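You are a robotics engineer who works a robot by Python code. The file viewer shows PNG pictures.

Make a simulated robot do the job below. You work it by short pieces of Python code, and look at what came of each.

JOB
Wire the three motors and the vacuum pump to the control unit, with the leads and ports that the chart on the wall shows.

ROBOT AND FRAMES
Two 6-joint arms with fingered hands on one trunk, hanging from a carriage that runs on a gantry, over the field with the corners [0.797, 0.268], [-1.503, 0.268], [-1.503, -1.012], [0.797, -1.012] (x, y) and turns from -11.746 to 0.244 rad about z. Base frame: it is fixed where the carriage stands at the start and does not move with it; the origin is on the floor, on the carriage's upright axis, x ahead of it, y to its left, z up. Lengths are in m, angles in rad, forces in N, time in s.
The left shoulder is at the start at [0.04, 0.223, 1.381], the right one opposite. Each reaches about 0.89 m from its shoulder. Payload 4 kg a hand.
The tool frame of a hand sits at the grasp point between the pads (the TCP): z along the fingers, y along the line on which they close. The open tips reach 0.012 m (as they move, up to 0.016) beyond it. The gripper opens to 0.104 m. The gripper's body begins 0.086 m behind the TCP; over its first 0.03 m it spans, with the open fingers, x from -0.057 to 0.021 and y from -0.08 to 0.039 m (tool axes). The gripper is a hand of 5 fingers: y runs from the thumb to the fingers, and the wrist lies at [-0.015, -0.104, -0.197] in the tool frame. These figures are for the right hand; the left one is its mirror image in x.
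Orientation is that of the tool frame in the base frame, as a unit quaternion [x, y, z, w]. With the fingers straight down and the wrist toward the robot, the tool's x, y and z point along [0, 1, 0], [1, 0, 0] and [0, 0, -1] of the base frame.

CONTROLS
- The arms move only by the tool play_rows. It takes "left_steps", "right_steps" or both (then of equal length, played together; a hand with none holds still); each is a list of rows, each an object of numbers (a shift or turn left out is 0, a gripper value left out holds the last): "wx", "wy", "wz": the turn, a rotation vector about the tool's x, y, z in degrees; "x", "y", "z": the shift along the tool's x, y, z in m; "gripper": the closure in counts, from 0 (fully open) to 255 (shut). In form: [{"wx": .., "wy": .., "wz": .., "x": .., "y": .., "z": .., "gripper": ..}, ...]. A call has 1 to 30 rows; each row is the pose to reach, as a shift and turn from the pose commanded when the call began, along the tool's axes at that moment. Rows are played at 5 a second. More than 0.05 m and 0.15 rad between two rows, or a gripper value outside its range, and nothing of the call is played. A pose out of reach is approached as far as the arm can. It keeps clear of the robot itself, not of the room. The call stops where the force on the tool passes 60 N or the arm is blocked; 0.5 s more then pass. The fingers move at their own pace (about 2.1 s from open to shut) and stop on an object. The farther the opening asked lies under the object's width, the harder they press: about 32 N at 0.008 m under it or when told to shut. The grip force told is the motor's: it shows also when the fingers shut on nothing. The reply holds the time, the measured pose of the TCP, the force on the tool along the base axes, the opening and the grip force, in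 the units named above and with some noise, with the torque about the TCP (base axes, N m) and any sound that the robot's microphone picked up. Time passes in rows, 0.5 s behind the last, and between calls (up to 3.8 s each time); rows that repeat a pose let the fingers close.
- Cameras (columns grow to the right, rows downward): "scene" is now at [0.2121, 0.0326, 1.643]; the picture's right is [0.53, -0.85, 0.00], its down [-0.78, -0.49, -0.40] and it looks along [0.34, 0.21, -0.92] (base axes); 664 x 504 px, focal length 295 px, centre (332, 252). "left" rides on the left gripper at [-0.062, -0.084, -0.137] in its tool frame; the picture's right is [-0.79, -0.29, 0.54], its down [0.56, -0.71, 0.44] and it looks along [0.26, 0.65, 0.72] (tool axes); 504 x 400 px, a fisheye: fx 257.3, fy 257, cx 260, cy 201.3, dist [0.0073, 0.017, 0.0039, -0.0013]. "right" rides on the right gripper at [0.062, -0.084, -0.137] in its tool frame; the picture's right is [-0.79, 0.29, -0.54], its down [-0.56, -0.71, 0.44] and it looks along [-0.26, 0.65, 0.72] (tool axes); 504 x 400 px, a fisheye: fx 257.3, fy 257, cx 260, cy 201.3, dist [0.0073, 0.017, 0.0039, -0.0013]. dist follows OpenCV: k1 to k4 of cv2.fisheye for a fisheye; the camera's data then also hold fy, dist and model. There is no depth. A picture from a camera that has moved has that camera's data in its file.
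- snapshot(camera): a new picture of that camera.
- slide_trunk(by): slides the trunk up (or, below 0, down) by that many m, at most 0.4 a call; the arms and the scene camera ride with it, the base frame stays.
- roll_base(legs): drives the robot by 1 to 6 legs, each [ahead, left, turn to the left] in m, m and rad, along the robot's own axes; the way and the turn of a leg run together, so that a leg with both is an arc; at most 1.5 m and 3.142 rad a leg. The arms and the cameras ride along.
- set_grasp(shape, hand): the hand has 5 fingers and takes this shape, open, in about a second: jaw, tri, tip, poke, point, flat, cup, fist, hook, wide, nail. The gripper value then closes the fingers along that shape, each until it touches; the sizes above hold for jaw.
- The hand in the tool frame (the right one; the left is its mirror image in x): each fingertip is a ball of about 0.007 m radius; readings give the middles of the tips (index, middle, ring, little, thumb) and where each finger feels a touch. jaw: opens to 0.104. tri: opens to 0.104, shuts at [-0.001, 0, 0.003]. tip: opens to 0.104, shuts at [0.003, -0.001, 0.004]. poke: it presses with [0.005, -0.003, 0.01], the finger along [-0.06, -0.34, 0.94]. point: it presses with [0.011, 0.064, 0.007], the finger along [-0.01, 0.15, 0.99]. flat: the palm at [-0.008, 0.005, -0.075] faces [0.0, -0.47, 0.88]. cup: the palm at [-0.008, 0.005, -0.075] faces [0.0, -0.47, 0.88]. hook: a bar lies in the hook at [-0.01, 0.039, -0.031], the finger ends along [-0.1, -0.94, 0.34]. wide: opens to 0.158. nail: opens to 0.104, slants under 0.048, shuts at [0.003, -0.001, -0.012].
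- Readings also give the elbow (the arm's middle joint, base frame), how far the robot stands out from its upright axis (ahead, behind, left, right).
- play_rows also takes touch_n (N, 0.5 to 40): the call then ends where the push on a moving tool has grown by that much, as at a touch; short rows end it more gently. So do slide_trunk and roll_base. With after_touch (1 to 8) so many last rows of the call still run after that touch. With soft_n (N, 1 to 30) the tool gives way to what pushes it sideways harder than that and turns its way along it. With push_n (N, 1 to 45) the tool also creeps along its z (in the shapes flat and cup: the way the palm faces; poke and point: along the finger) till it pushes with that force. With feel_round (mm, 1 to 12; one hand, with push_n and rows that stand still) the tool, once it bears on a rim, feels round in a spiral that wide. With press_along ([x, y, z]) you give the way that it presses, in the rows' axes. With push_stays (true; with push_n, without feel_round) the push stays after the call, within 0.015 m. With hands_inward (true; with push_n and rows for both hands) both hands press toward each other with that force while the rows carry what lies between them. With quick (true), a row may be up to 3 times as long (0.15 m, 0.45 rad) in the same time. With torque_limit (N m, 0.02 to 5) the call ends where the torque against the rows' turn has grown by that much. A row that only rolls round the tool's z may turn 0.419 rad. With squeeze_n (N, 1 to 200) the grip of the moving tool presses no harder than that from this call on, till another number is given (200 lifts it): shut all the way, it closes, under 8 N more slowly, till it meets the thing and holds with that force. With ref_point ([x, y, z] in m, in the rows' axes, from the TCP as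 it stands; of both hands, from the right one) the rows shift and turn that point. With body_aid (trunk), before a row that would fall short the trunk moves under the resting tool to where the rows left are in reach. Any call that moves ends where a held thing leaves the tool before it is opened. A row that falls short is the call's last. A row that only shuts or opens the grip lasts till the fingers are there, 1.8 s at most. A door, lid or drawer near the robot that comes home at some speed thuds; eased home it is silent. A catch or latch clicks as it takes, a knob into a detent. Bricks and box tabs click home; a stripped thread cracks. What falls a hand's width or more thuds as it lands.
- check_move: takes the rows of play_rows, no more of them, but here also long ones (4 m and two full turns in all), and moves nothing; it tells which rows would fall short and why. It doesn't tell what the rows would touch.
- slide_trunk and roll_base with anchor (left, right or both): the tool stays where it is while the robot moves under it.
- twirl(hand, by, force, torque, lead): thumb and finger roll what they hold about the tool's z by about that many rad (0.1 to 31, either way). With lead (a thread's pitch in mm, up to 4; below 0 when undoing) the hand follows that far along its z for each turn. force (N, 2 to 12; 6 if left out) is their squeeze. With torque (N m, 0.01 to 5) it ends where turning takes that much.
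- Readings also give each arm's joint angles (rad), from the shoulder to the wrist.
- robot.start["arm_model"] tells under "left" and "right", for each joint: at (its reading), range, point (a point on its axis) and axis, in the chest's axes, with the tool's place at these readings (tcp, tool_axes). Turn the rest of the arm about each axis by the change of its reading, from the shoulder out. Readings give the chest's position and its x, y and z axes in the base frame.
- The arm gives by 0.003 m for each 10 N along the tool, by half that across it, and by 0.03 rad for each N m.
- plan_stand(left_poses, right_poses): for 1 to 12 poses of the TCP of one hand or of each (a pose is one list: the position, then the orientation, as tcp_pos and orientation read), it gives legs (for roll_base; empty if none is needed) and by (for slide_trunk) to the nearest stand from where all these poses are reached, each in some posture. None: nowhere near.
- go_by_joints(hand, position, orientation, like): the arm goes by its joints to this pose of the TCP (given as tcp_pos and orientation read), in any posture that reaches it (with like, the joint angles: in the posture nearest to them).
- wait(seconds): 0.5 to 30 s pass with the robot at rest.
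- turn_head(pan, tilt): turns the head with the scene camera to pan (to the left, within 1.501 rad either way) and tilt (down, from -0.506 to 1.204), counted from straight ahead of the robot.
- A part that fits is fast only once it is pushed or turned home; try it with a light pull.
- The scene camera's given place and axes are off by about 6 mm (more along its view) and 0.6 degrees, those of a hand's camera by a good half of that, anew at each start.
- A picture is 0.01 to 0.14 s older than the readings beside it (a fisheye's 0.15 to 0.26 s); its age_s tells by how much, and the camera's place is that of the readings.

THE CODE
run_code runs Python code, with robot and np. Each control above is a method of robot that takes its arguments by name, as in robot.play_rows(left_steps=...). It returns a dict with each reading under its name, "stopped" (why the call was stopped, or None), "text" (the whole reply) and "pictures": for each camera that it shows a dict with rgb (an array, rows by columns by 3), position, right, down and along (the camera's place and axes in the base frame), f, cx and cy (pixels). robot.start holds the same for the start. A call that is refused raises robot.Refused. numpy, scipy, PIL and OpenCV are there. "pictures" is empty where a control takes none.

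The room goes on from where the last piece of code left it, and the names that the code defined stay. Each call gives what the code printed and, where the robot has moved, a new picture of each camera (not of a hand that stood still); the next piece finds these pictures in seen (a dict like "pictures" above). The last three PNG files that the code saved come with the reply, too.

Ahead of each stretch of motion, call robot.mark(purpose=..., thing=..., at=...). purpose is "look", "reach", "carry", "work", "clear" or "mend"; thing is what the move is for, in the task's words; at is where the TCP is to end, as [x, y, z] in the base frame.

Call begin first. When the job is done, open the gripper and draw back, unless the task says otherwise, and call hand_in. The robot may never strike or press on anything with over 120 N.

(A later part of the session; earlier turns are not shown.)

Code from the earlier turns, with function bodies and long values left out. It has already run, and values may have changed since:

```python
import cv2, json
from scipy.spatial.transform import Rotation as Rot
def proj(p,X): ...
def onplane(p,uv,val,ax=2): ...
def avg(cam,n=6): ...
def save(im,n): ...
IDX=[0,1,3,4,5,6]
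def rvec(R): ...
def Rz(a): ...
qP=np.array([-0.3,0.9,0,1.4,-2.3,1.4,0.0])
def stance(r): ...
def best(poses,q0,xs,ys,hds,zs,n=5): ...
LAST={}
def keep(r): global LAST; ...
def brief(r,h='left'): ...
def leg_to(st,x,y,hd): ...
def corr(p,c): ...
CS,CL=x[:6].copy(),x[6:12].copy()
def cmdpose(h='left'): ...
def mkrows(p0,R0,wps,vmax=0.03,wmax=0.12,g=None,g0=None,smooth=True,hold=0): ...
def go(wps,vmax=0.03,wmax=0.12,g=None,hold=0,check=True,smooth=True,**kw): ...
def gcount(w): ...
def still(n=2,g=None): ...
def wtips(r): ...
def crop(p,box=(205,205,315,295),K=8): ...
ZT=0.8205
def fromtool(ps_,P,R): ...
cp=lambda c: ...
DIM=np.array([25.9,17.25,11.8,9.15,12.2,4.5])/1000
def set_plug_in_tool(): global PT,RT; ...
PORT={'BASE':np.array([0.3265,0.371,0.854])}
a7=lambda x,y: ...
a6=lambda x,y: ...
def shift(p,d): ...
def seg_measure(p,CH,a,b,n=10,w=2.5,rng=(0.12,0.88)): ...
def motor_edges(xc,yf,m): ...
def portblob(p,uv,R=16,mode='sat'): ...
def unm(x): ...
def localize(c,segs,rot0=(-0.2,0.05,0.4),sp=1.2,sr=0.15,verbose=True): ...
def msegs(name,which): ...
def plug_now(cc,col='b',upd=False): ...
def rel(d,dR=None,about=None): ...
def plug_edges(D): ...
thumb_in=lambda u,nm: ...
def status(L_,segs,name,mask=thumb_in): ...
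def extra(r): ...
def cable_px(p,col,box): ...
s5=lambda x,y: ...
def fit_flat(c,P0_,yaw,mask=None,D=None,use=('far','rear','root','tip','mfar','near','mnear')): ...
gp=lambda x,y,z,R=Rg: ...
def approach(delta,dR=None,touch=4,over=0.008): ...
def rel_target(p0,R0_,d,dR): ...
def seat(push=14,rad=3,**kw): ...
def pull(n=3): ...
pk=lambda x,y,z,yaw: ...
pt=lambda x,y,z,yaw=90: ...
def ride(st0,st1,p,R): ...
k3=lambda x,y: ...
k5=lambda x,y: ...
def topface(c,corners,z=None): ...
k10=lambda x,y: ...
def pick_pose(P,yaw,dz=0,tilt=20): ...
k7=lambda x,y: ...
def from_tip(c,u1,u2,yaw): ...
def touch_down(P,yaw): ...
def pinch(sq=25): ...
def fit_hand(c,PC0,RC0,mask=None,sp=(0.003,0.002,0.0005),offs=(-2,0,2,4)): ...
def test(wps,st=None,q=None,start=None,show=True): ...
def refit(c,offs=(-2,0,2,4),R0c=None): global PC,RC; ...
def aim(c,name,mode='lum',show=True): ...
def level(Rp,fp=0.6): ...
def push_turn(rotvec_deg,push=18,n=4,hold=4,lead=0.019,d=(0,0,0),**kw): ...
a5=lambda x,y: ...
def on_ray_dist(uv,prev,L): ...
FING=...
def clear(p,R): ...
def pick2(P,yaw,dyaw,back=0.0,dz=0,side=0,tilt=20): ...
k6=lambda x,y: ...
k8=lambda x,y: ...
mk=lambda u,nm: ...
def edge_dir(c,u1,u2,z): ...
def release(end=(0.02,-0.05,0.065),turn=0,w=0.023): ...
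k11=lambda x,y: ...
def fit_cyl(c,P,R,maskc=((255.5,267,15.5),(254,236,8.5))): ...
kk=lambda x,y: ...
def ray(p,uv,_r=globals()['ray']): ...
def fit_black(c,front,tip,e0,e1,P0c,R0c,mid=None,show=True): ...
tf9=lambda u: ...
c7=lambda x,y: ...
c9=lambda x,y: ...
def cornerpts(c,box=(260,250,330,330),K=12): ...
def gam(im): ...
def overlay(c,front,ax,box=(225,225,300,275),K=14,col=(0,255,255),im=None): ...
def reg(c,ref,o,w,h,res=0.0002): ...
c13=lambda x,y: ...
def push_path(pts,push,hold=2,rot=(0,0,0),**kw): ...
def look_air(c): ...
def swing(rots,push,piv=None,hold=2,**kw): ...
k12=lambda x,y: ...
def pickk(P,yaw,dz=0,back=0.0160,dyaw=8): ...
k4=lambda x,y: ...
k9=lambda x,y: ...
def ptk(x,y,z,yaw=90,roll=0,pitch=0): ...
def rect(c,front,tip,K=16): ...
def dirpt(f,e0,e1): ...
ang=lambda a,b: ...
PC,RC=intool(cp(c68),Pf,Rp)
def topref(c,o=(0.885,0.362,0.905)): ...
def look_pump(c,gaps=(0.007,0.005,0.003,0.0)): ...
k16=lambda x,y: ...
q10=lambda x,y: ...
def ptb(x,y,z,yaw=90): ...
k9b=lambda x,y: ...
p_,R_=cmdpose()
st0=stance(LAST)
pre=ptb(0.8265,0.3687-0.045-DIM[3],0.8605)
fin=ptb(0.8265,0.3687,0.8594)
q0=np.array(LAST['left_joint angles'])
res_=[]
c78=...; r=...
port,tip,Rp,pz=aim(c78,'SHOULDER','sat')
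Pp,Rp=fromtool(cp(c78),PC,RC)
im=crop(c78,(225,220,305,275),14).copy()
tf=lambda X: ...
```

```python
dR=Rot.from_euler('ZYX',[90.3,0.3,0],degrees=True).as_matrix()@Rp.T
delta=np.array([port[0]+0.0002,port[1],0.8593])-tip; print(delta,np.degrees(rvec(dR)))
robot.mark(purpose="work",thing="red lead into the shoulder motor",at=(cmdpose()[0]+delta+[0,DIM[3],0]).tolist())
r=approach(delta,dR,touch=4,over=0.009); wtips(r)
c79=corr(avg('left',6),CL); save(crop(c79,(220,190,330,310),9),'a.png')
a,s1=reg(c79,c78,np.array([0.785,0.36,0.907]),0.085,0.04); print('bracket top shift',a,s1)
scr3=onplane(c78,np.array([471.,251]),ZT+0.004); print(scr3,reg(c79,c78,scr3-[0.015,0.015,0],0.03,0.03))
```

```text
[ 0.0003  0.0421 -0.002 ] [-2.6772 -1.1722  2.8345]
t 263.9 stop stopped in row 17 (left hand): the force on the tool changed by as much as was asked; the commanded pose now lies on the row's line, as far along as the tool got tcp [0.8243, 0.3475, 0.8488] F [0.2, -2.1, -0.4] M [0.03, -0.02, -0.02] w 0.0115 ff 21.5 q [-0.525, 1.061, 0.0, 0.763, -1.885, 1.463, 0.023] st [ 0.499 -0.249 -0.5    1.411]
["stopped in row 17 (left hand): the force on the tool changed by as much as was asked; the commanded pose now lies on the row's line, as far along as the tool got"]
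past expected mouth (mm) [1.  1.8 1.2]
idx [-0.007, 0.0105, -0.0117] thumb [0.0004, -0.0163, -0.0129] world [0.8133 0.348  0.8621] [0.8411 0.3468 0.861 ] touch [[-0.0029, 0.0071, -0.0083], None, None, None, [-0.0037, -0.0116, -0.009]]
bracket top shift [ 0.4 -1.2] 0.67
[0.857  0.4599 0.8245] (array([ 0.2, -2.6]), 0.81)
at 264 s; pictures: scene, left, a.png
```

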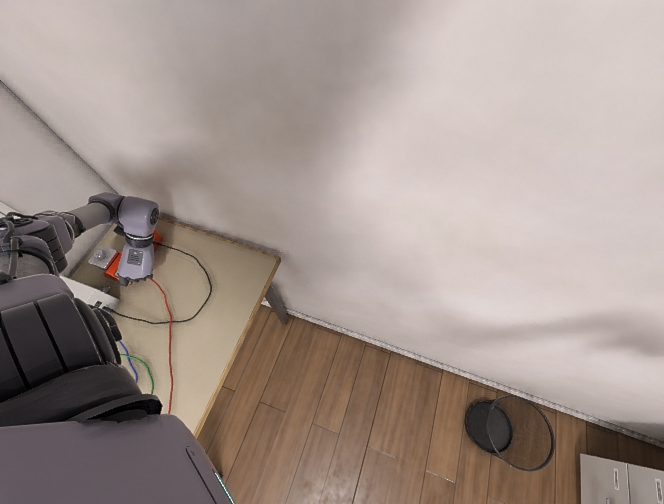

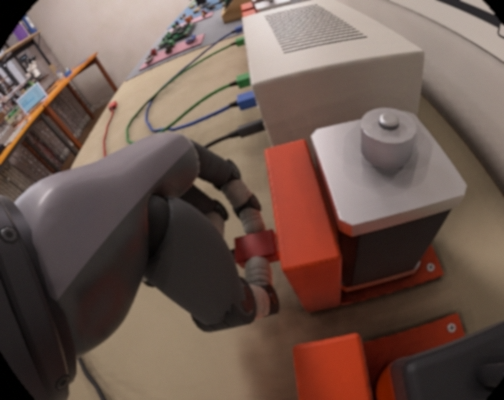

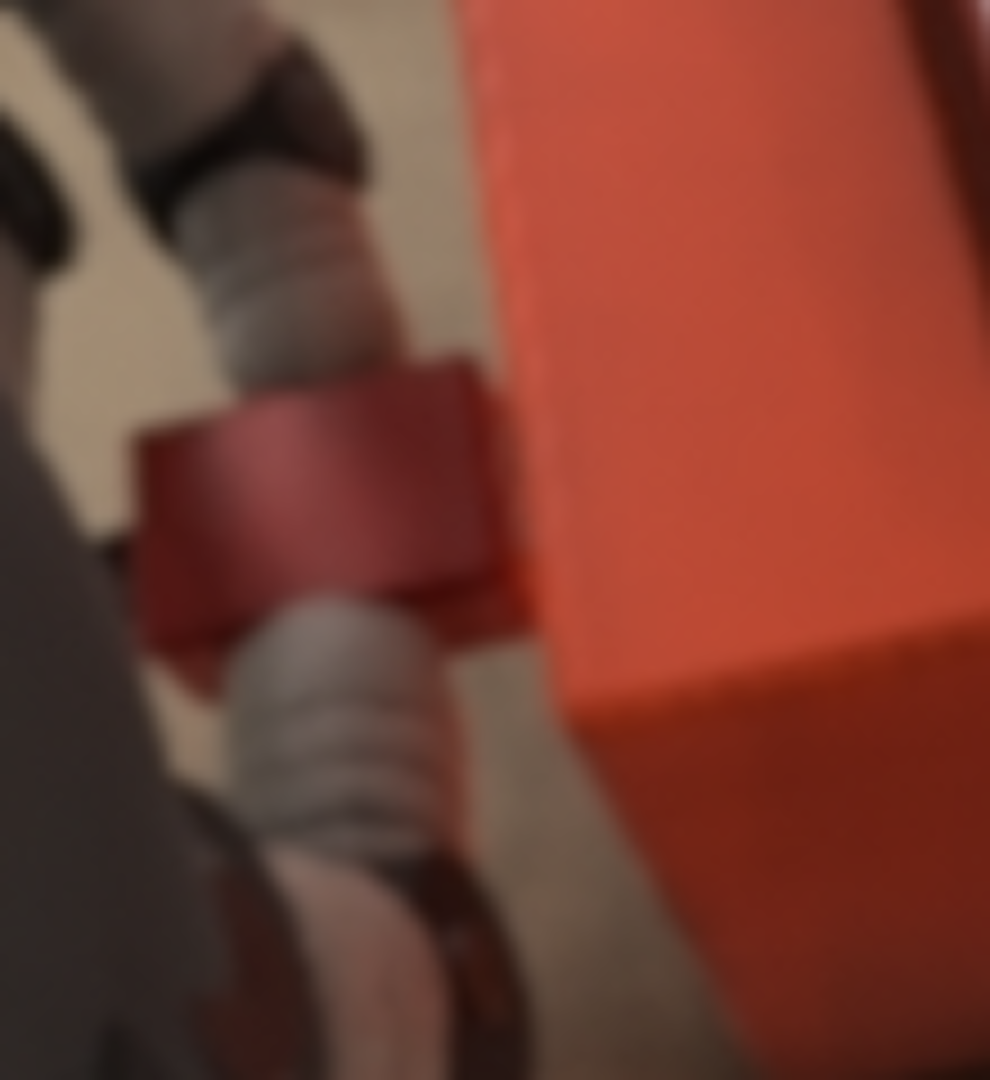

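```python
r=push_path([(0.1*i,0.25*i) for i in range(1,6)],14,hold=3,squeeze_n=30)
c80=corr(avg('left',6),CL); save(crop(c80,(220,190,330,310),9),'a.png')
print(reg(c80,c79,np.array([0.785,0.36,0.907]),0.085,0.04),reg(c80,c79,scr3-[0.015,0.015,0],0.03,0.03))
```

```text
t 265.9 stop None tcp [0.8236, 0.3532, 0.8478] F [-0.3, -10.8, 0.5] M [0.1, -0.05, -0.03] w 0.0102 ff 29.7 q [-0.513, 1.061, 0.0, 0.73, -1.887, 1.461, -0.005] st [ 0.499 -0.25  -0.5    1.41 ]
idx [-0.0073, 0.0109, -0.0111] thumb [0.0034, -0.0147, -0.0127] world [0.8121 0.3541 0.8606] [0.8395 0.3495 0.8589] touch [[-0.0031, 0.0066, -0.0066], None, None, None, [-0.0012, -0.011, -0.0073]]
[]
mean F [-0.04, -11.01, 0.27]
moved [-0.7  5.7 -1. ] turned [-0.2 -0.1  0.1]
(array([-2.2,  0. ]), 0.94) (array([-1.4,  0.8]), 0.98)
at 266 s; pictures: scene, left, a.png
```

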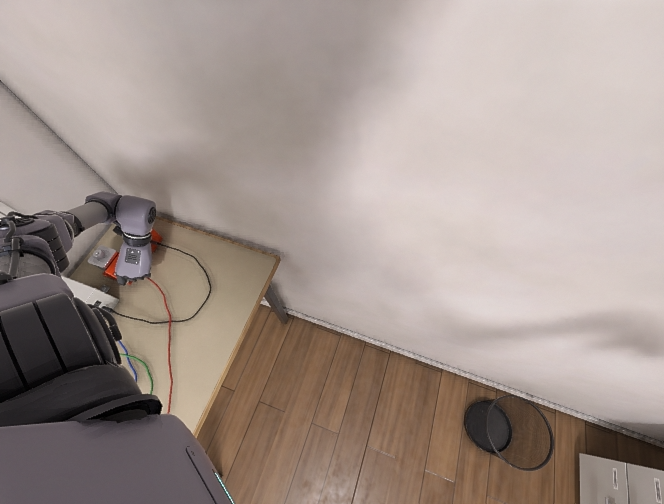

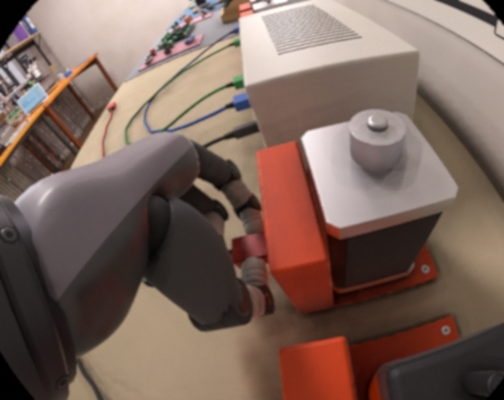

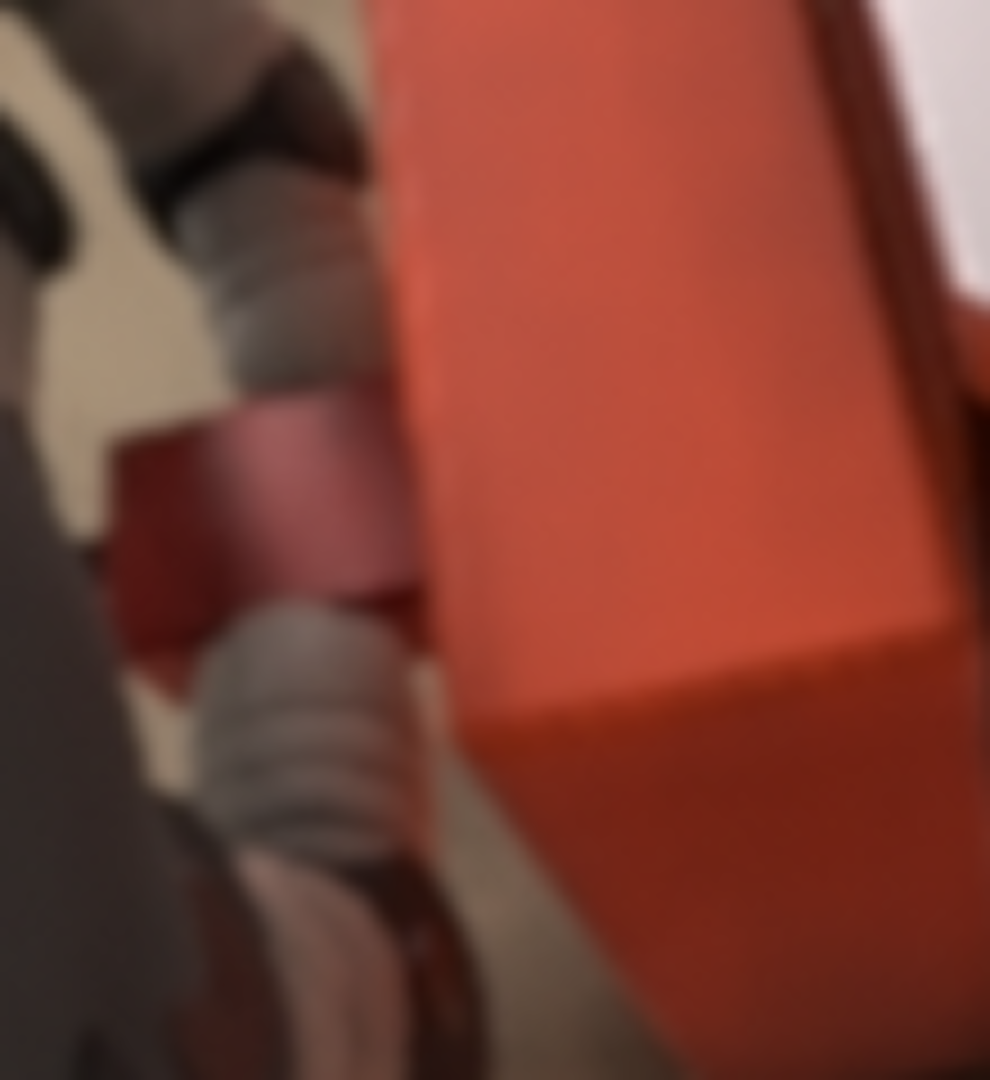

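```python
r=push_path([(0.2*i,0.3*i) for i in range(1,4)],16,hold=3,squeeze_n=32)
c81=corr(avg('left',6),CL); save(crop(c81,(220,190,330,310),9),'a.png')
print(reg(c81,c79,np.array([0.785,0.36,0.907]),0.085,0.04),reg(c81,c79,scr3-[0.015,0.015,0],0.03,0.03))
```

```text
t 267.3 stop None tcp [0.825, 0.3574, 0.848] F [0.8, -9.5, -1.1] M [0.08, 0.03, -0.02] w 0.0092 ff 31.6 q [-0.501, 1.059, 0.0, 0.71, -1.894, 1.463, -0.021] st [ 0.5  -0.25 -0.5   1.41]
idx [-0.0073, 0.0109, -0.0111] thumb [0.0012, -0.0146, -0.0131] world [0.8135 0.3583 0.8608] [0.8403 0.3556 0.8602] touch [[-0.0036, 0.0074, -0.0081], None, None, None, [-0.0013, -0.011, -0.009]]
['heard: snap']
mean F [0.06, -12.63, -0.35]
moved [1.4 4.2 0.2] turned [0. 0. 0.]
(array([-3. ,  1.8]), 0.91) (array([-2.4,  2.8]), 0.97)
at 267 s; pictures: scene, left, a.png
```

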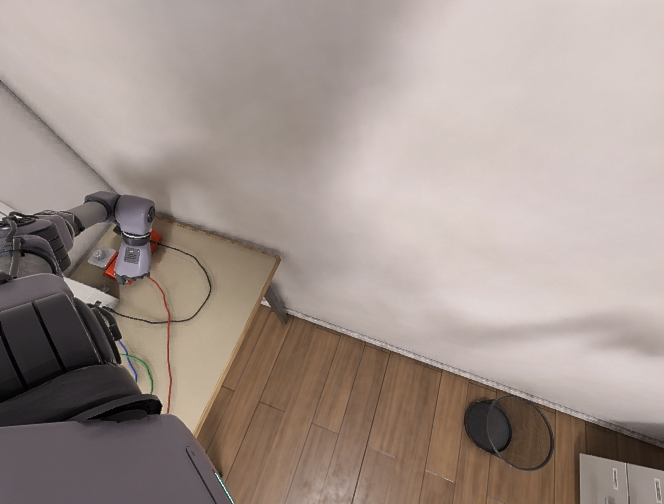

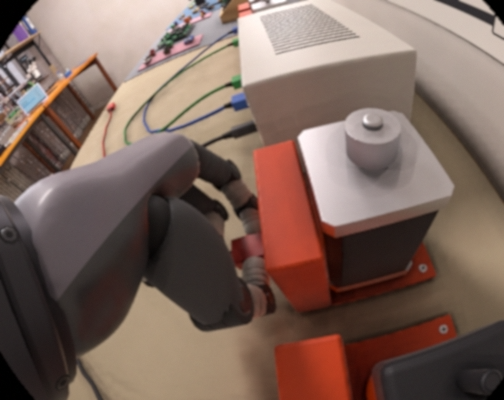

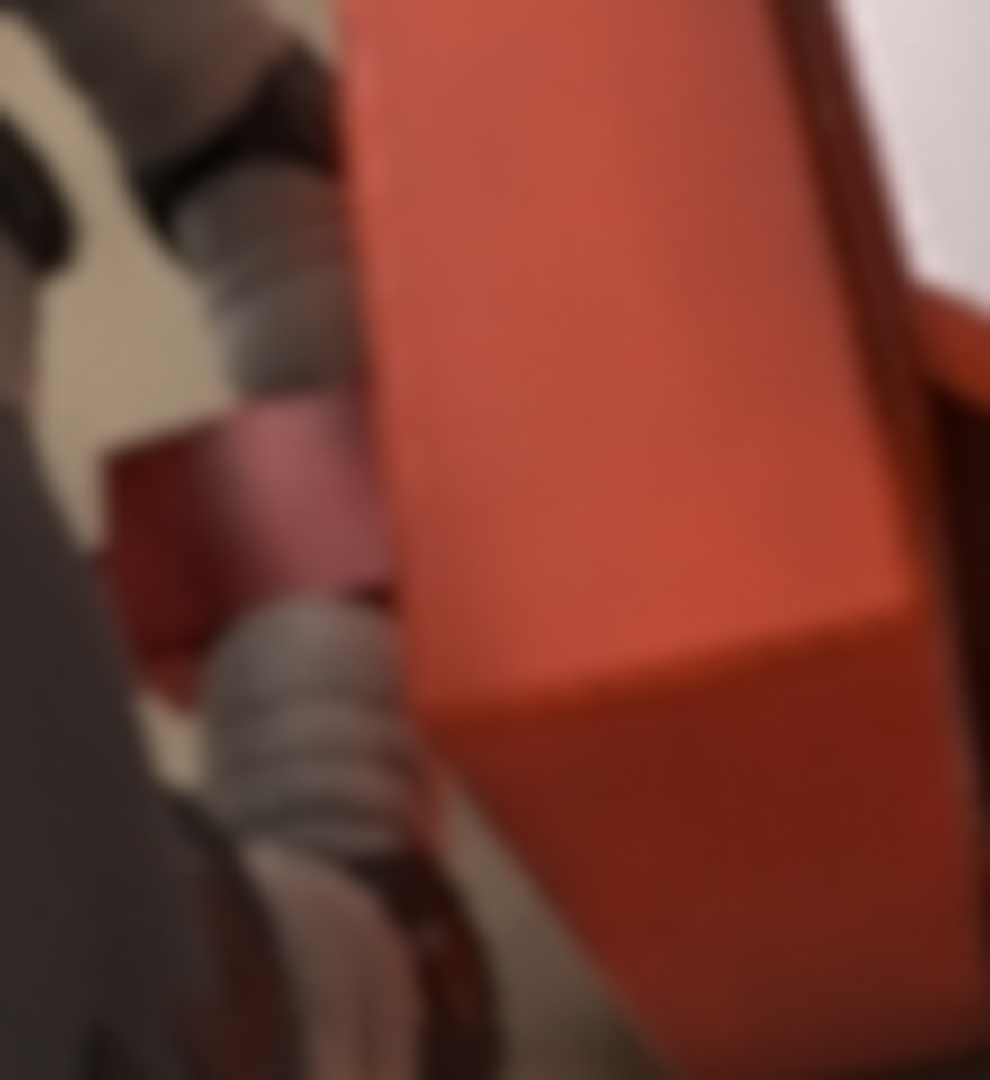

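```python
r=push_path([(0,0)],12,hold=1)
robot.mark(purpose="work",thing="red lead in the shoulder motor (light pull)",at=cmdpose()[0].tolist())
r=pull(3); print(r.get('left_mean force')); wtips(r)
c82=corr(avg('left',8),CL); save(crop(c82,(85,80,165,170),11),'a.png')
```

```text
t 268.0 stop None tcp [0.8251, 0.3576, 0.848] F [0.1, -11.2, -0.8] M [0.1, -0.02, 0.0] w 0.0091 ff 32.2 q [-0.497, 1.059, 0.0, 0.705, -1.895, 1.463, -0.024] st [ 0.499 -0.25  -0.5    1.41 ]
idx [-0.0073, 0.0109, -0.0111] thumb [0.0012, -0.0146, -0.0131] world [0.8136 0.3585 0.8607] [0.8404 0.3558 0.8602] touch [[-0.0043, 0.0068, -0.0081], None, None, None, [0.0003, -0.0111, -0.0088]]
[]
mean F [0.55, -10.47, -0.56]
moved [0.1 0.2 0. ] turned [-0.  -0.   0.1]
t 269.2 stop None tcp [0.8258, 0.3544, 0.8496] F [1.6, 4.5, -3.0] M [-0.09, 0.03, -0.07] w 0.0082 ff 32.5 q [-0.513, 1.063, 0.0, 0.737, -1.892, 1.464, 0.0] st [ 0.499 -0.248 -0.5    1.41 ]
[]
moved [ 0.7 -3.2  1.6]
[2.08, 0.52, -2.43]
idx [-0.0064, 0.0105, -0.0103] thumb [-0.001, -0.0164, -0.0117] world [0.8148 0.3548 0.8613] [0.8423 0.3554 0.8611] touch [[-0.0042, 0.0069, -0.0078], None, None, None, [-0.0007, -0.0104, -0.0089]]
at 269 s; pictures: scene, a.png
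```

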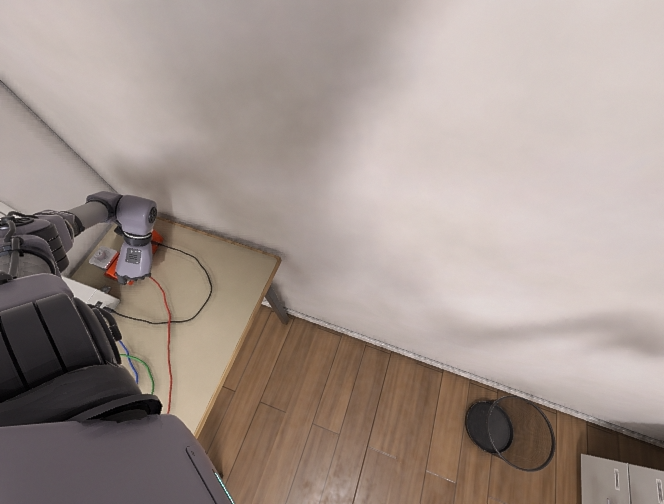

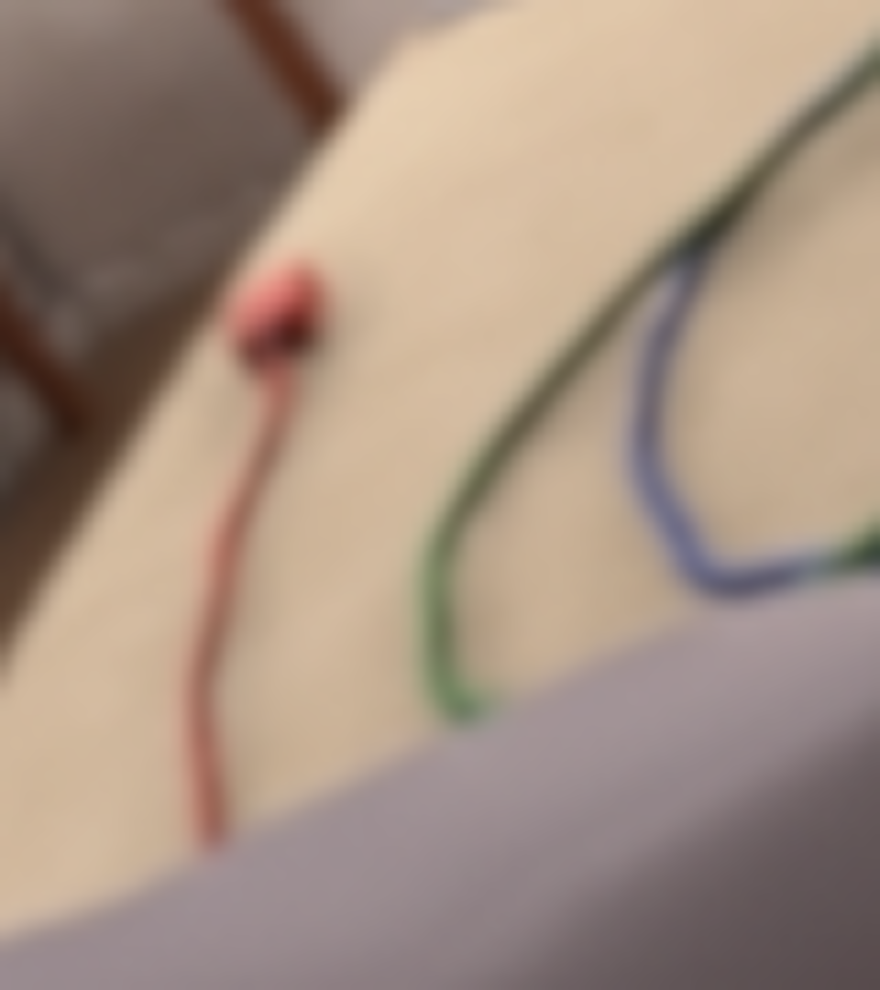

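```python
q11=lambda x,y:np.array([(x+.5)/11-.5+85,(y+.5)/11-.5+80])
N0=onplane(c82,q11(278,312),ZT+0.007); print(N0,[onplane(c82,q11(*u),ZT+0.002).round(3) for u in ((280,400),(228,550),(200,700),(212,840))])
PN=N0+[-0.012,-0.002,0]; yawN=188
p_a,R_a=cmdpose(); st0=stance(LAST)
wrel=[(p_a+[0,-0.006,0.012],R_a),(p_a+[0,-0.02,0.035],R_a),(p_a+[-0.005,-0.05,0.06],Rz(np.radians(12))@R_a)]
m,qs=test(wrel); qe=qs[-1]; pe,Re=wrel[-1]; print(clear(pe,Re))
res_=[]
for x in (0.02,0.05,0.08,0.11,0.14,0.17):
    for y in (-0.47,-0.44,-0.41,-0.38,-0.35,-0.32):
        p1=pe+[x-st0[0],y-st0[1],0]
        m,qs=test([pick2(PN,yawN,4,0,dz) for dz in (0.05,0.02,0)],st=(x,y,-0.5,1.41),q=qe,start=(p1,Re),show=False)
        res_.append((round(float(m),2),x,y,p1.round(2).tolist(),qs[-1][IDX].round(2).tolist() if qs else None))
for a in sorted(res_,key=lambda a:-a[0])[:12]: print(a)
print('port 1'); o2=best([ptb(0.5463,y,0.8594,yw) for y,yw in ((0.31,90),(0.3687,90),(0.3687,93))],qP,np.arange(0.16,0.3,0.02),np.arange(-0.3,-0.15,0.02),[-0.5],[1.41],n=14)
```

```text
[0.3918 0.0229 0.8275] [array([0.428, 0.036, 0.822]), array([0.487, 0.049, 0.822]), array([0.54 , 0.067, 0.822]), array([0.587, 0.091, 0.822])]
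0.21 4 4 [[-0.63, 1.12, 0.86, -1.78, 1.45, 0.08], [-0.94, 1.31, 1.07, -1.35, 1.36, 0.31]]
[(np.float64(29.1), ('wrist', 'wall')), (np.float64(48.2), ('thumb', 'sh')), (np.float64(56.9), ('thumb', 'pump'))]
(0.27, 0.02, -0.41, [0.34, 0.14, 0.91], [-0.49, 0.89, 0.7, -1.02, 1.25, 1.19])
(0.27, 0.02, -0.38, [0.34, 0.17, 0.91], [-0.55, 0.89, 0.84, -1.01, 1.17, 1.27])
(0.27, 0.02, -0.35, [0.34, 0.2, 0.91], [-0.57, 0.88, 0.96, -1.04, 1.1, 1.35])
(0.27, 0.02, -0.32, [0.34, 0.23, 0.91], [-0.58, 0.87, 1.05, -1.09, 1.04, 1.43])
(0.25, 0.05, -0.41, [0.37, 0.14, 0.91], [-0.63, 0.89, 0.81, -0.93, 1.18, 1.17])
(0.24, 0.05, -0.44, [0.37, 0.11, 0.91], [-0.55, 0.89, 0.64, -0.95, 1.28, 1.09])
(0.22, 0.05, -0.38, [0.37, 0.17, 0.91], [-0.67, 0.89, 0.95, -0.94, 1.09, 1.25])
(0.22, 0.05, -0.32, [0.37, 0.23, 0.91], [-0.69, 0.87, 1.14, -1.03, 0.97, 1.41])
(0.21, 0.05, -0.35, [0.37, 0.2, 0.91], [-0.69, 0.89, 1.05, -0.97, 1.02, 1.33])
(0.17, 0.08, -0.44, [0.4, 0.11, 0.91], [-0.69, 0.89, 0.76, -0.86, 1.21, 1.07])
(0.15, 0.08, -0.47, [0.4, 0.08, 0.91], [-0.58, 0.88, 0.55, -0.91, 1.33, 0.98])
(0.13, 0.11, -0.47, [0.43, 0.08, 0.91], [-0.72, 0.87, 0.66, -0.82, 1.26, 0.96])
port 1
0.49 [ 0.24 -0.22 -0.5   1.41] [[-0.66, 1.06, 1.15, -1.92, 1.48, 0.36], [-0.63, 1.07, 0.92, -1.87, 1.45, 0.18]]
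0.49 [ 0.24 -0.2  -0.5   1.41] [[-0.65, 1.05, 1.21, -1.94, 1.51, 0.41], [-0.64, 1.07, 0.99, -1.87, 1.46, 0.25]]
0.47 [ 0.24 -0.18 -0.5   1.41] [[-0.63, 1.03, 1.26, -1.96, 1.54, 0.47], [-0.65, 1.07, 1.06, -1.88, 1.48, 0.31]]
0.45 [ 0.22 -0.22 -0.5   1.41] [[-0.57, 1.05, 1.09, -1.96, 1.54, 0.32], [-0.53, 1.05, 0.85, -1.94, 1.5, 0.14]]
0.45 [ 0.22 -0.2  -0.5   1.41] [[-0.57, 1.03, 1.15, -1.98, 1.56, 0.38], [-0.55, 1.05, 0.93, -1.93, 1.51, 0.21]]
0.43 [ 0.24 -0.16 -0.5   1.41] [[-0.61, 1.01, 1.3, -1.99, 1.57, 0.51], [-0.65, 1.06, 1.12, -1.89, 1.49, 0.37]]
0.43 [ 0.24 -0.24 -0.5   1.41] [[-0.66, 1.07, 1.09, -1.9, 1.46, 0.3], [-0.6, 1.06, 0.83, -1.88, 1.44, 0.1]]
0.42 [ 0.22 -0.18 -0.5   1.41] [[-0.55, 1.02, 1.2, -2.0, 1.59, 0.43], [-0.56, 1.05, 1.0, -1.93, 1.53, 0.28]]
0.41 [ 0.26 -0.16 -0.5   1.41] [[-0.68, 1.02, 1.35, -1.96, 1.52, 0.55], [-0.73, 1.07, 1.18, -1.85, 1.44, 0.4]]
0.41 [ 0.26 -0.22 -0.5   1.41] [[-0.74, 1.08, 1.2, -1.88, 1.43, 0.39], [-0.72, 1.08, 0.98, -1.82, 1.4, 0.21]]
0.4 [ 0.26 -0.18 -0.5   1.41] [[-0.71, 1.05, 1.31, -1.93, 1.49, 0.5], [-0.73, 1.08, 1.12, -1.83, 1.42, 0.34]]
0.4 [ 0.26 -0.26 -0.5   1.41] [[-0.75, 1.09, 1.08, -1.85, 1.39, 0.27], [-0.66, 1.07, 0.81, -1.83, 1.39, 0.06]]
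0.4 [ 0.26 -0.24 -0.5   1.41] [[-0.75, 1.09, 1.14, -1.86, 1.41, 0.33], [-0.7, 1.08, 0.9, -1.82, 1.39, 0.14]]
0.4 [ 0.26 -0.2  -0.5   1.41] [[-0.73, 1.07, 1.26, -1.9, 1.46, 0.45], [-0.73, 1.08, 1.05, -1.82, 1.41, 0.28]]
at 269 s; pictures: none, as the robot has not moved
```

```python
wrel=[(p_a+[0,-0.006,0.012],R_a),(p_a+[0,-0.02,0.033],R_a),(p_a+[0.003,-0.055,0.052],R_a)]
m,qs=test(wrel); assert m>0.2
robot.mark(purpose="clear",thing="red lead",at=wrel[-1][0].tolist())
rows,poses=mkrows(p_a,R_a,wrel,vmax=0.02,g=gcount(0.026))
for rw in rows[-2:]: rw['gripper']=float(gcount(0.031))
r=keep(robot.play_rows(left_steps=still(1,gcount(0.026))+rows)); brief(r); extra(r)
c83=corr(avg('left',4),CL); save(crop(c83,(220,80,480,330),4),'a.png')
robot.mark(purpose="reach",thing="red lead's other plug",at=pick2(PN,yawN,4,0,0)[0].tolist())
r=keep(robot.roll_base(legs=[leg_to(stance(LAST),0.03,-0.39,-0.5)])); brief(r); extra(r)
s84=corr(avg('scene',8),CS); uv=proj(s84,PN); print(uv); bx=(int(uv[0])-30,int(uv[1])-35)
save(crop(s84,(bx[0],bx[1],bx[0]+60,bx[1]+60),16),'s.png'); print(bx)
c84=corr(avg('left',4),CL)
```

```text
0.26 4 4 [[-0.61, 1.11, 0.84, -1.8, 1.46, 0.06], [-0.89, 1.3, 1.14, -1.54, 1.36, 0.28]]
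t 272.1 stop None tcp [0.8286, 0.2972, 0.9029] F [0.0, 0.0, 0.7] M [0.01, -0.02, 0.0] w 0.0305 ff 0.2 q [-0.908, 1.312, 0.0, 1.159, -1.52, 1.346, 0.29] st [ 0.499 -0.249 -0.5    1.41 ]
[]
t 275.1 stop None tcp [0.3578, 0.151, 0.9015] F [0.0, -0.1, -0.2] M [0.01, -0.02, -0.03] w 0.0305 ff 0.0 q [-0.901, 1.309, 0.0, 1.154, -1.524, 1.351, 0.286] st [ 0.03  -0.395 -0.497  1.41 ]
[]
[198.7326 288.151 ]
(168, 253)
at 275 s; pictures: scene, right, left, a.png, s.png
```

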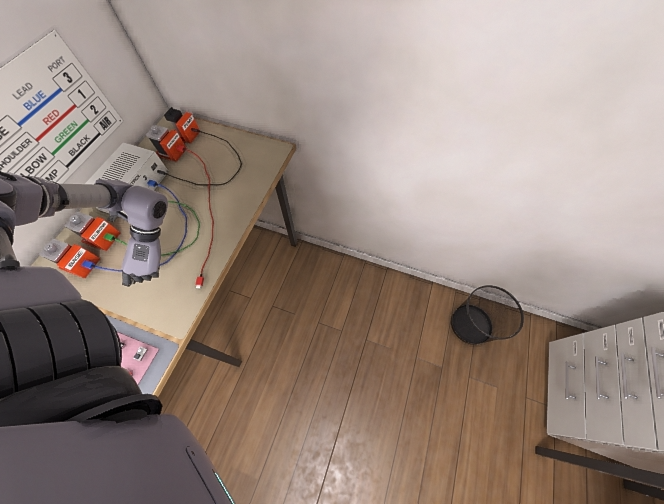

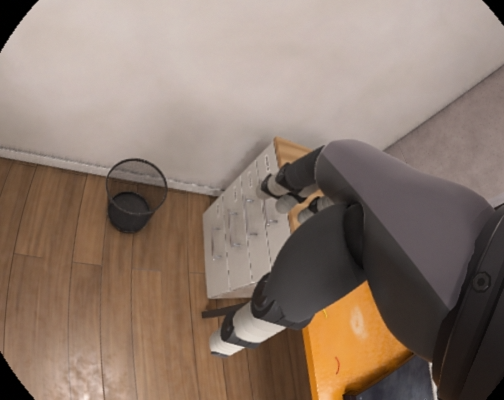

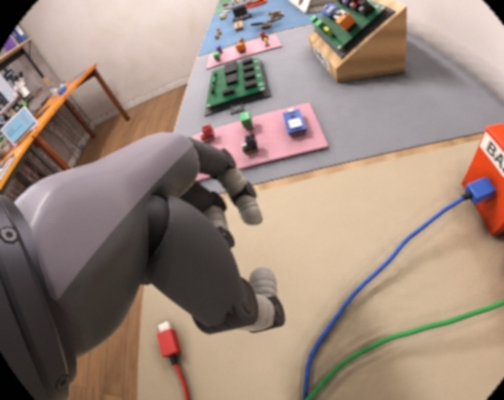

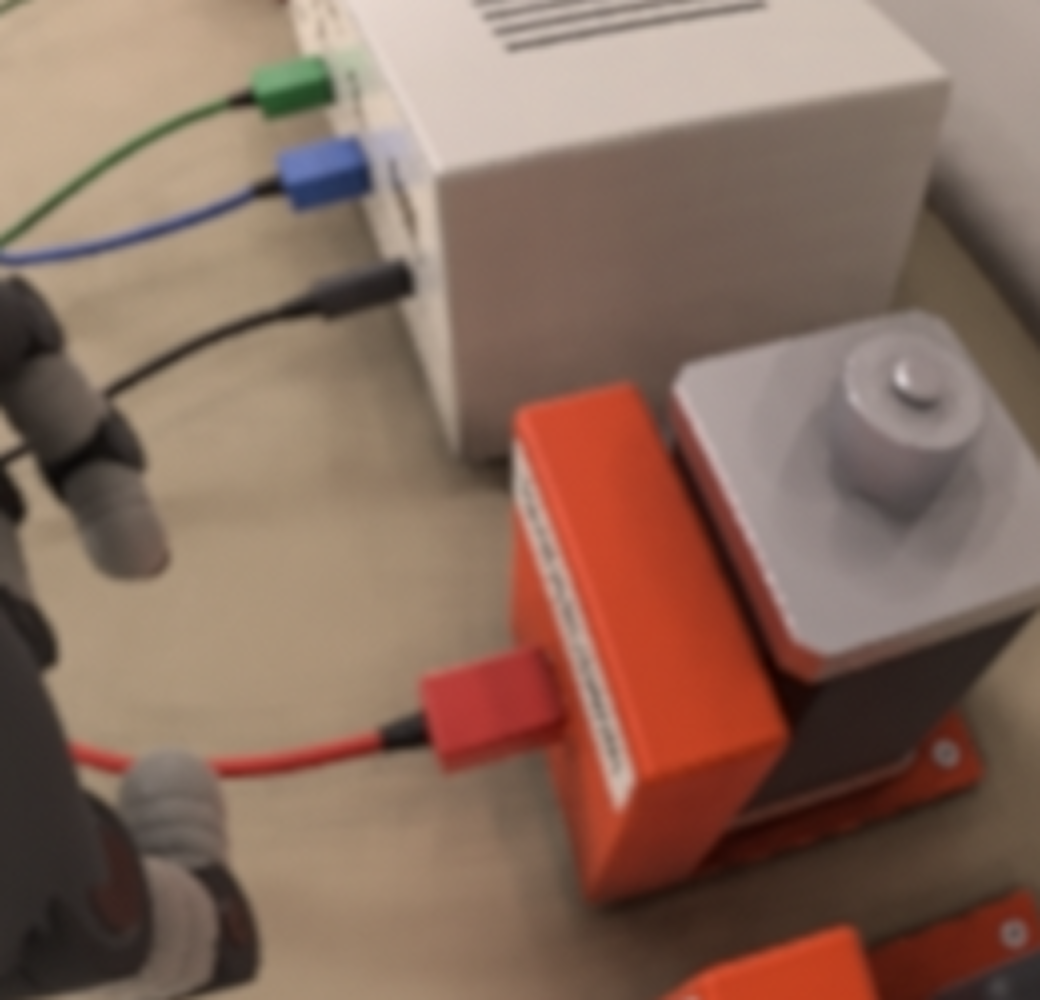

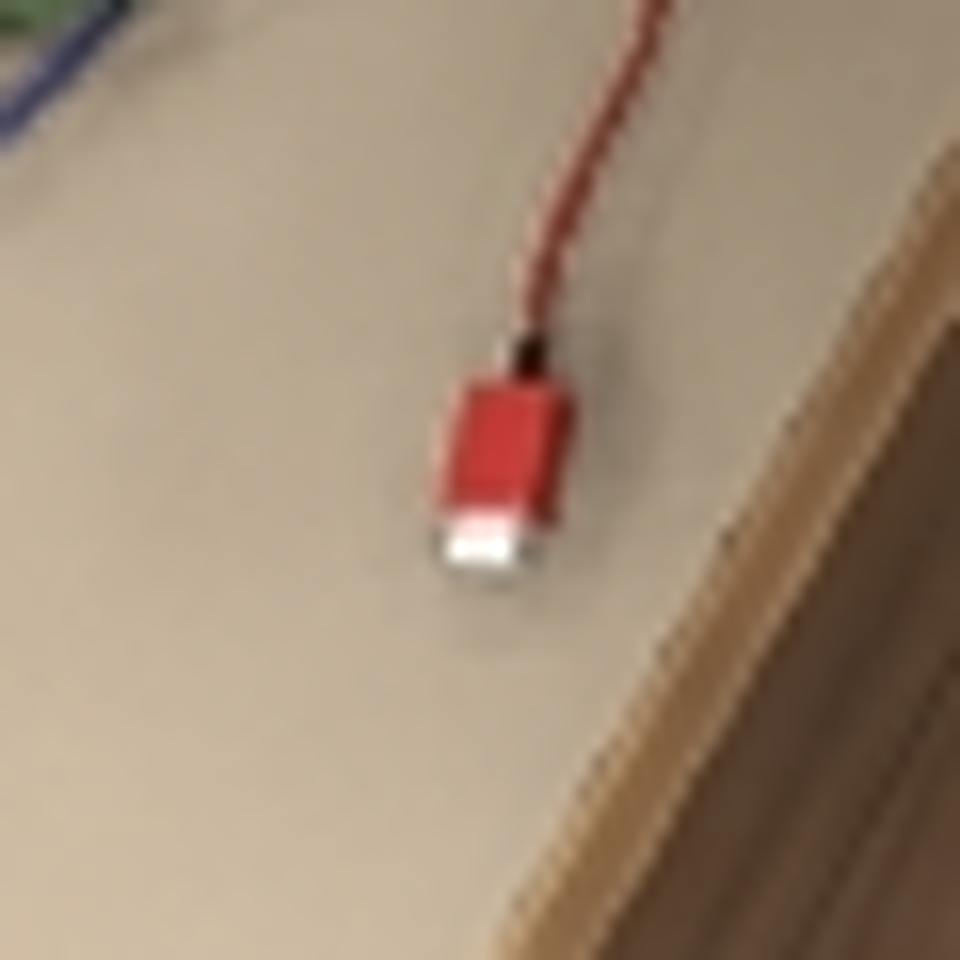

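```python
save(crop(c84,(145,312,195,372),16),'a.png')
s16=lambda x,y:np.array([(x+.5)/16-.5+168,(y+.5)/16-.5+253])
print(topface(s84,[s16(550,395),s16(530,515),s16(440,503),s16(465,382)]))
```

```text
(array([0.3877, 0.0266, 0.8264]), -158.82016848890493, np.float64(0.024166539114499664))
at 275 s; pictures: a.png
```

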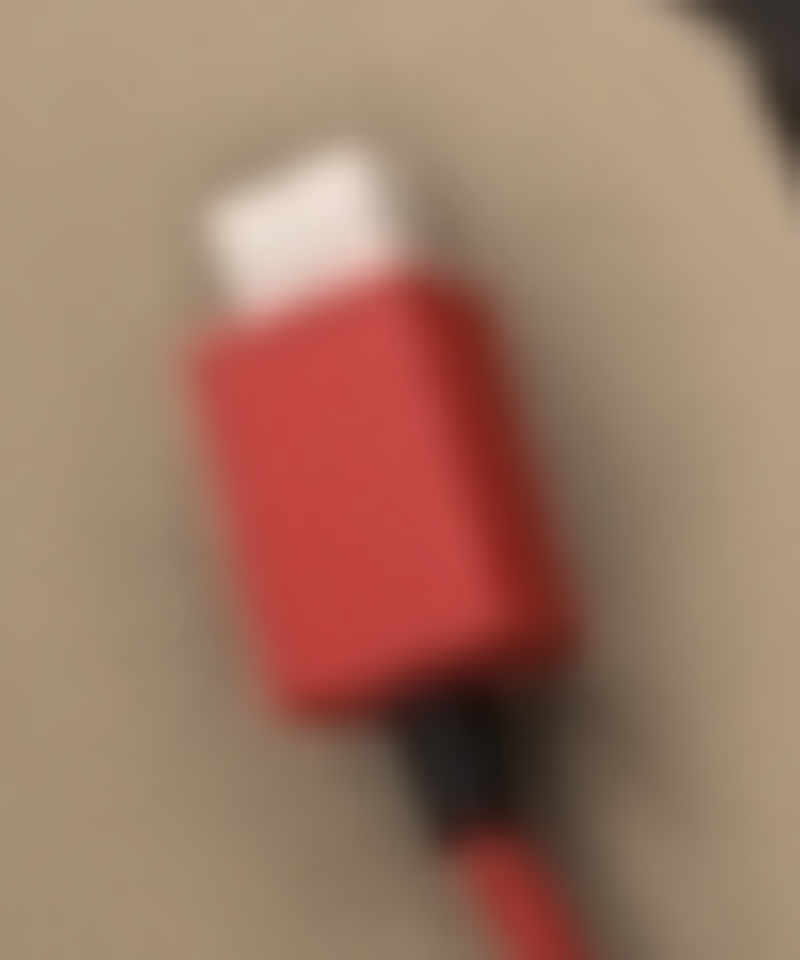

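```python
h16=lambda x,y:np.array([(x+.5)/16-.5+145,(y+.5)/16-.5+312])
PN,yawN,Ln=topface(c84,[h16(270,700),h16(180,348),h16(412,268),h16(512,632)]); yawN%=360; print(PN,yawN,Ln)
for dy_ in (4,2,0): test([pick2(PN,yawN,dy_,0,dz) for dz in (0.05,0.02,0)])
p,R=pick2(PN,yawN,4,0,0); print(p,[(p+R@np.array(v[:3])).round(3).tolist() for v in (FING['idx'][0],FING['thumb'][0],FING['mid'][0],FING['ring'][0],FING['lit'][0])])
print('table edge',[onplane(c84,np.array(u),ZT).round(4) for u in ((141.,300.),(137.,380.))])
```

```text
[0.3894 0.0262 0.8264] 199.29394033546495 0.024147662743249986
0.28 21 21 [[-0.83, 1.27, 1.11, -1.54, 1.41, 0.32], [-0.66, 1.17, 0.96, -1.48, 1.53, 0.49], [-0.58, 1.1, 0.84, -1.3, 1.53, 0.73], [-0.66, 1.06, 0.86, -1.0, 1.37, 1.02], [-0.83, 1.05, 1.01, -0.68, 1.07, 1.24], [-0.6, 0.88, 0.81, -0.85, 1.1, 1.3], [-0.6, 0.88, 0.81, -0.85, 1.1, 1.3]]
0.3 21 21 [[-0.83, 1.27, 1.11, -1.54, 1.41, 0.32], [-0.66, 1.17, 0.97, -1.48, 1.52, 0.49], [-0.58, 1.1, 0.85, -1.31, 1.53, 0.73], [-0.65, 1.06, 0.86, -1.02, 1.37, 1.01], [-0.81, 1.05, 1.0, -0.71, 1.09, 1.24], [-0.58, 0.88, 0.8, -0.88, 1.12, 1.28], [-0.58, 0.88, 0.8, -0.88, 1.12, 1.28]]
0.32 21 21 [[-0.83, 1.27, 1.12, -1.54, 1.41, 0.32], [-0.66, 1.17, 0.97, -1.48, 1.52, 0.48], [-0.58, 1.1, 0.85, -1.32, 1.53, 0.72], [-0.64, 1.06, 0.86, -1.04, 1.38, 1.01], [-0.79, 1.05, 0.99, -0.74, 1.11, 1.23], [-0.57, 0.88, 0.78, -0.91, 1.15, 1.27], [-0.57, 0.88, 0.78, -0.91, 1.15, 1.27]]
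[0.4012 0.0318 0.8147] [[0.409, 0.012, 0.828], [0.393, 0.053, 0.828], [0.422, 0.034, 0.836], [0.437, 0.047, 0.838], [0.45, 0.06, 0.839]]
table edge [array([ 0.3508, -0.0164,  0.8205]), array([ 0.4428, -0.0143,  0.8205])]
at 275 s; pictures: none, as the robot has not moved
```

```python
robot.mark(purpose="reach",thing="red lead's other plug",at=pick2(PN,yawN,4,0,0)[0].tolist())
r=go([pick2(PN,yawN,4,0,0.05),pick2(PN,yawN,4,0,0.022)],g=gcount(0.031),hold=1); wtips(r)
c85=corr(avg('left',4),CL)
im=crop(c85,(205,215,335,320),9).copy(); Rr_=Rz(np.radians(yawN))
for a in ((0,1),(0,-1),(-1,1),(-1,-1)):
    X=PN+Rr_@[a[0]*DIM[0],a[1]*DIM[1]/2,DIM[2]/2]; cv2.drawMarker(im,tuple(np.round((proj(c85,X)-[205,215]+.5)*9-.5).astype(int).tolist()),(0,255,255),cv2.MARKER_CROSS,14,1)
save(im,'a.png')
```

```text
t 279.9 stop None tcp [0.4009, 0.032, 0.8382] F [-0.8, 0.3, 0.3] M [0.03, 0.01, -0.04] w 0.0305 ff 0.1 q [-0.719, 0.949, 0.0, 0.932, -0.749, 1.049, 1.312] st [ 0.03  -0.396 -0.497  1.41 ]
idx [-0.0084, 0.0222, -0.0117] thumb [-0.0001, -0.0235, -0.0129] world [0.4096 0.0105 0.8509] [0.3926 0.0537 0.8515] touch None
at 280 s; pictures: scene, left, a.png
```

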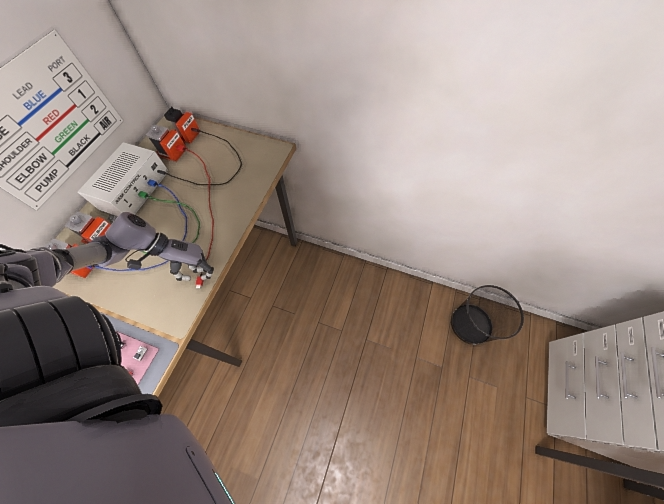

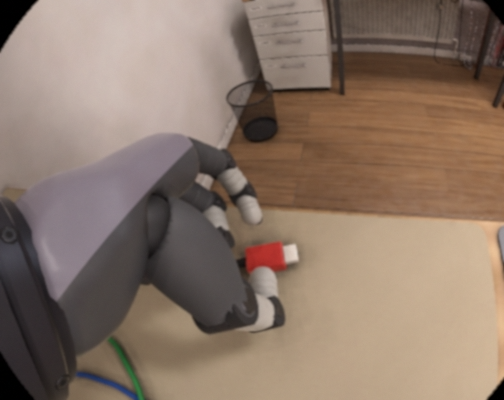

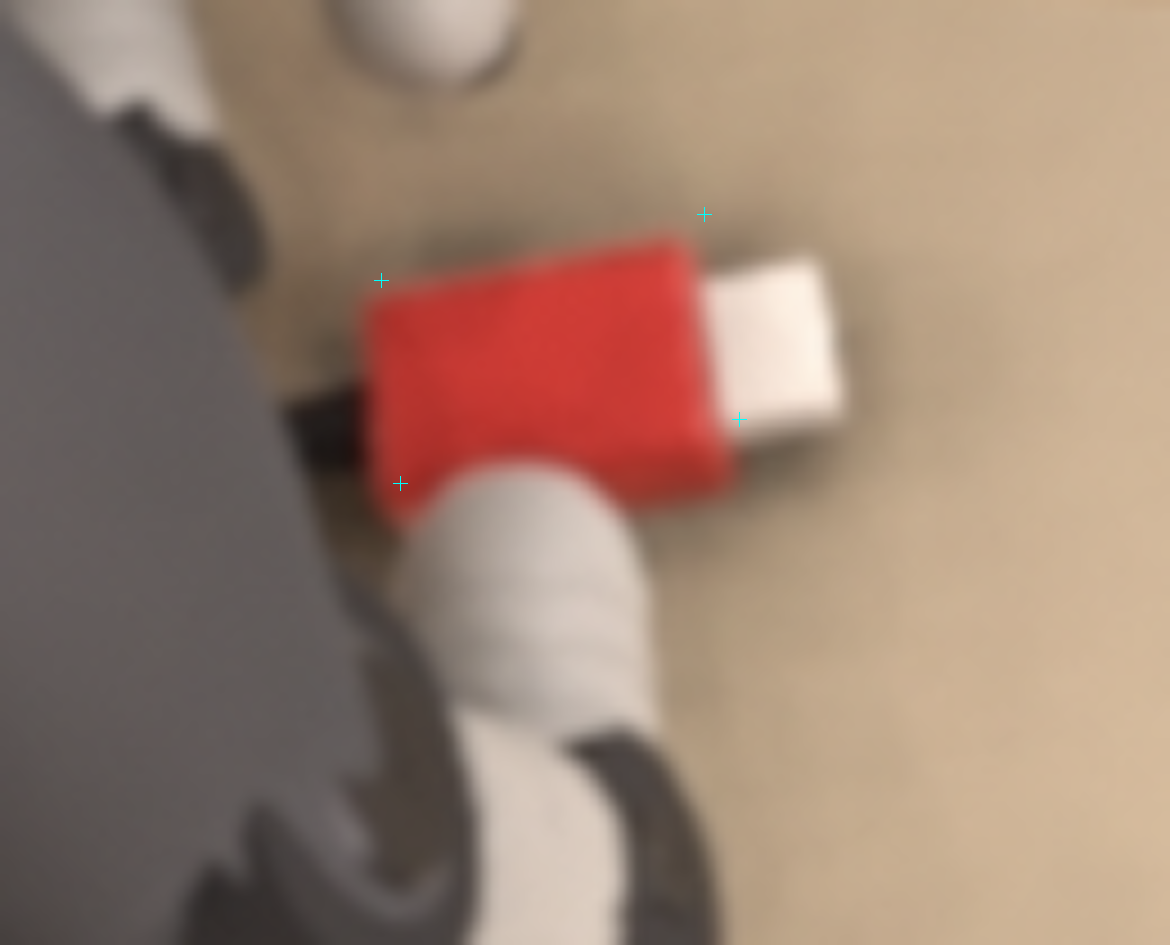

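```python
PN,yawN,Ln=topface(c85,[k9(364,297),k9(686,235),k9(722,440),k9(383,498)]); yawN%=360; print(PN,yawN,Ln)
r=go([pick2(PN,yawN,4,0,0.008),pick2(PN,yawN,4,0,-0.005)],vmax=0.004,smooth=False,touch_n=2.5); wtips(r)
c86=corr(avg('left',3),CL); save(crop(c86,(205,205,335,310),9),'a.png')
```

```text
[0.3904 0.0281 0.8264] 198.5040632101844 0.025807710687939116
t 282.1 stop stopped in row 8 (left hand): the force on the tool changed by as much as was asked; the commanded pose now lies on the row's line, as far along as the tool got tcp [0.402, 0.0334, 0.8149] F [-0.6, -0.5, 0.5] M [0.0, 0.0, -0.03] w 0.031 ff 0.1 q [-0.597, 0.885, 0.0, 0.803, -0.859, 1.105, 1.29] st [ 0.03  -0.396 -0.497  1.41 ]
idx [-0.008, 0.0216, -0.0114] thumb [-0.0001, -0.0235, -0.0129] world [0.4104 0.0124 0.8271] [0.3938 0.0551 0.8284] touch [None, None, None, None, [0.0043, -0.0191, -0.0048]]
at 282 s; pictures: scene, left, a.png
```

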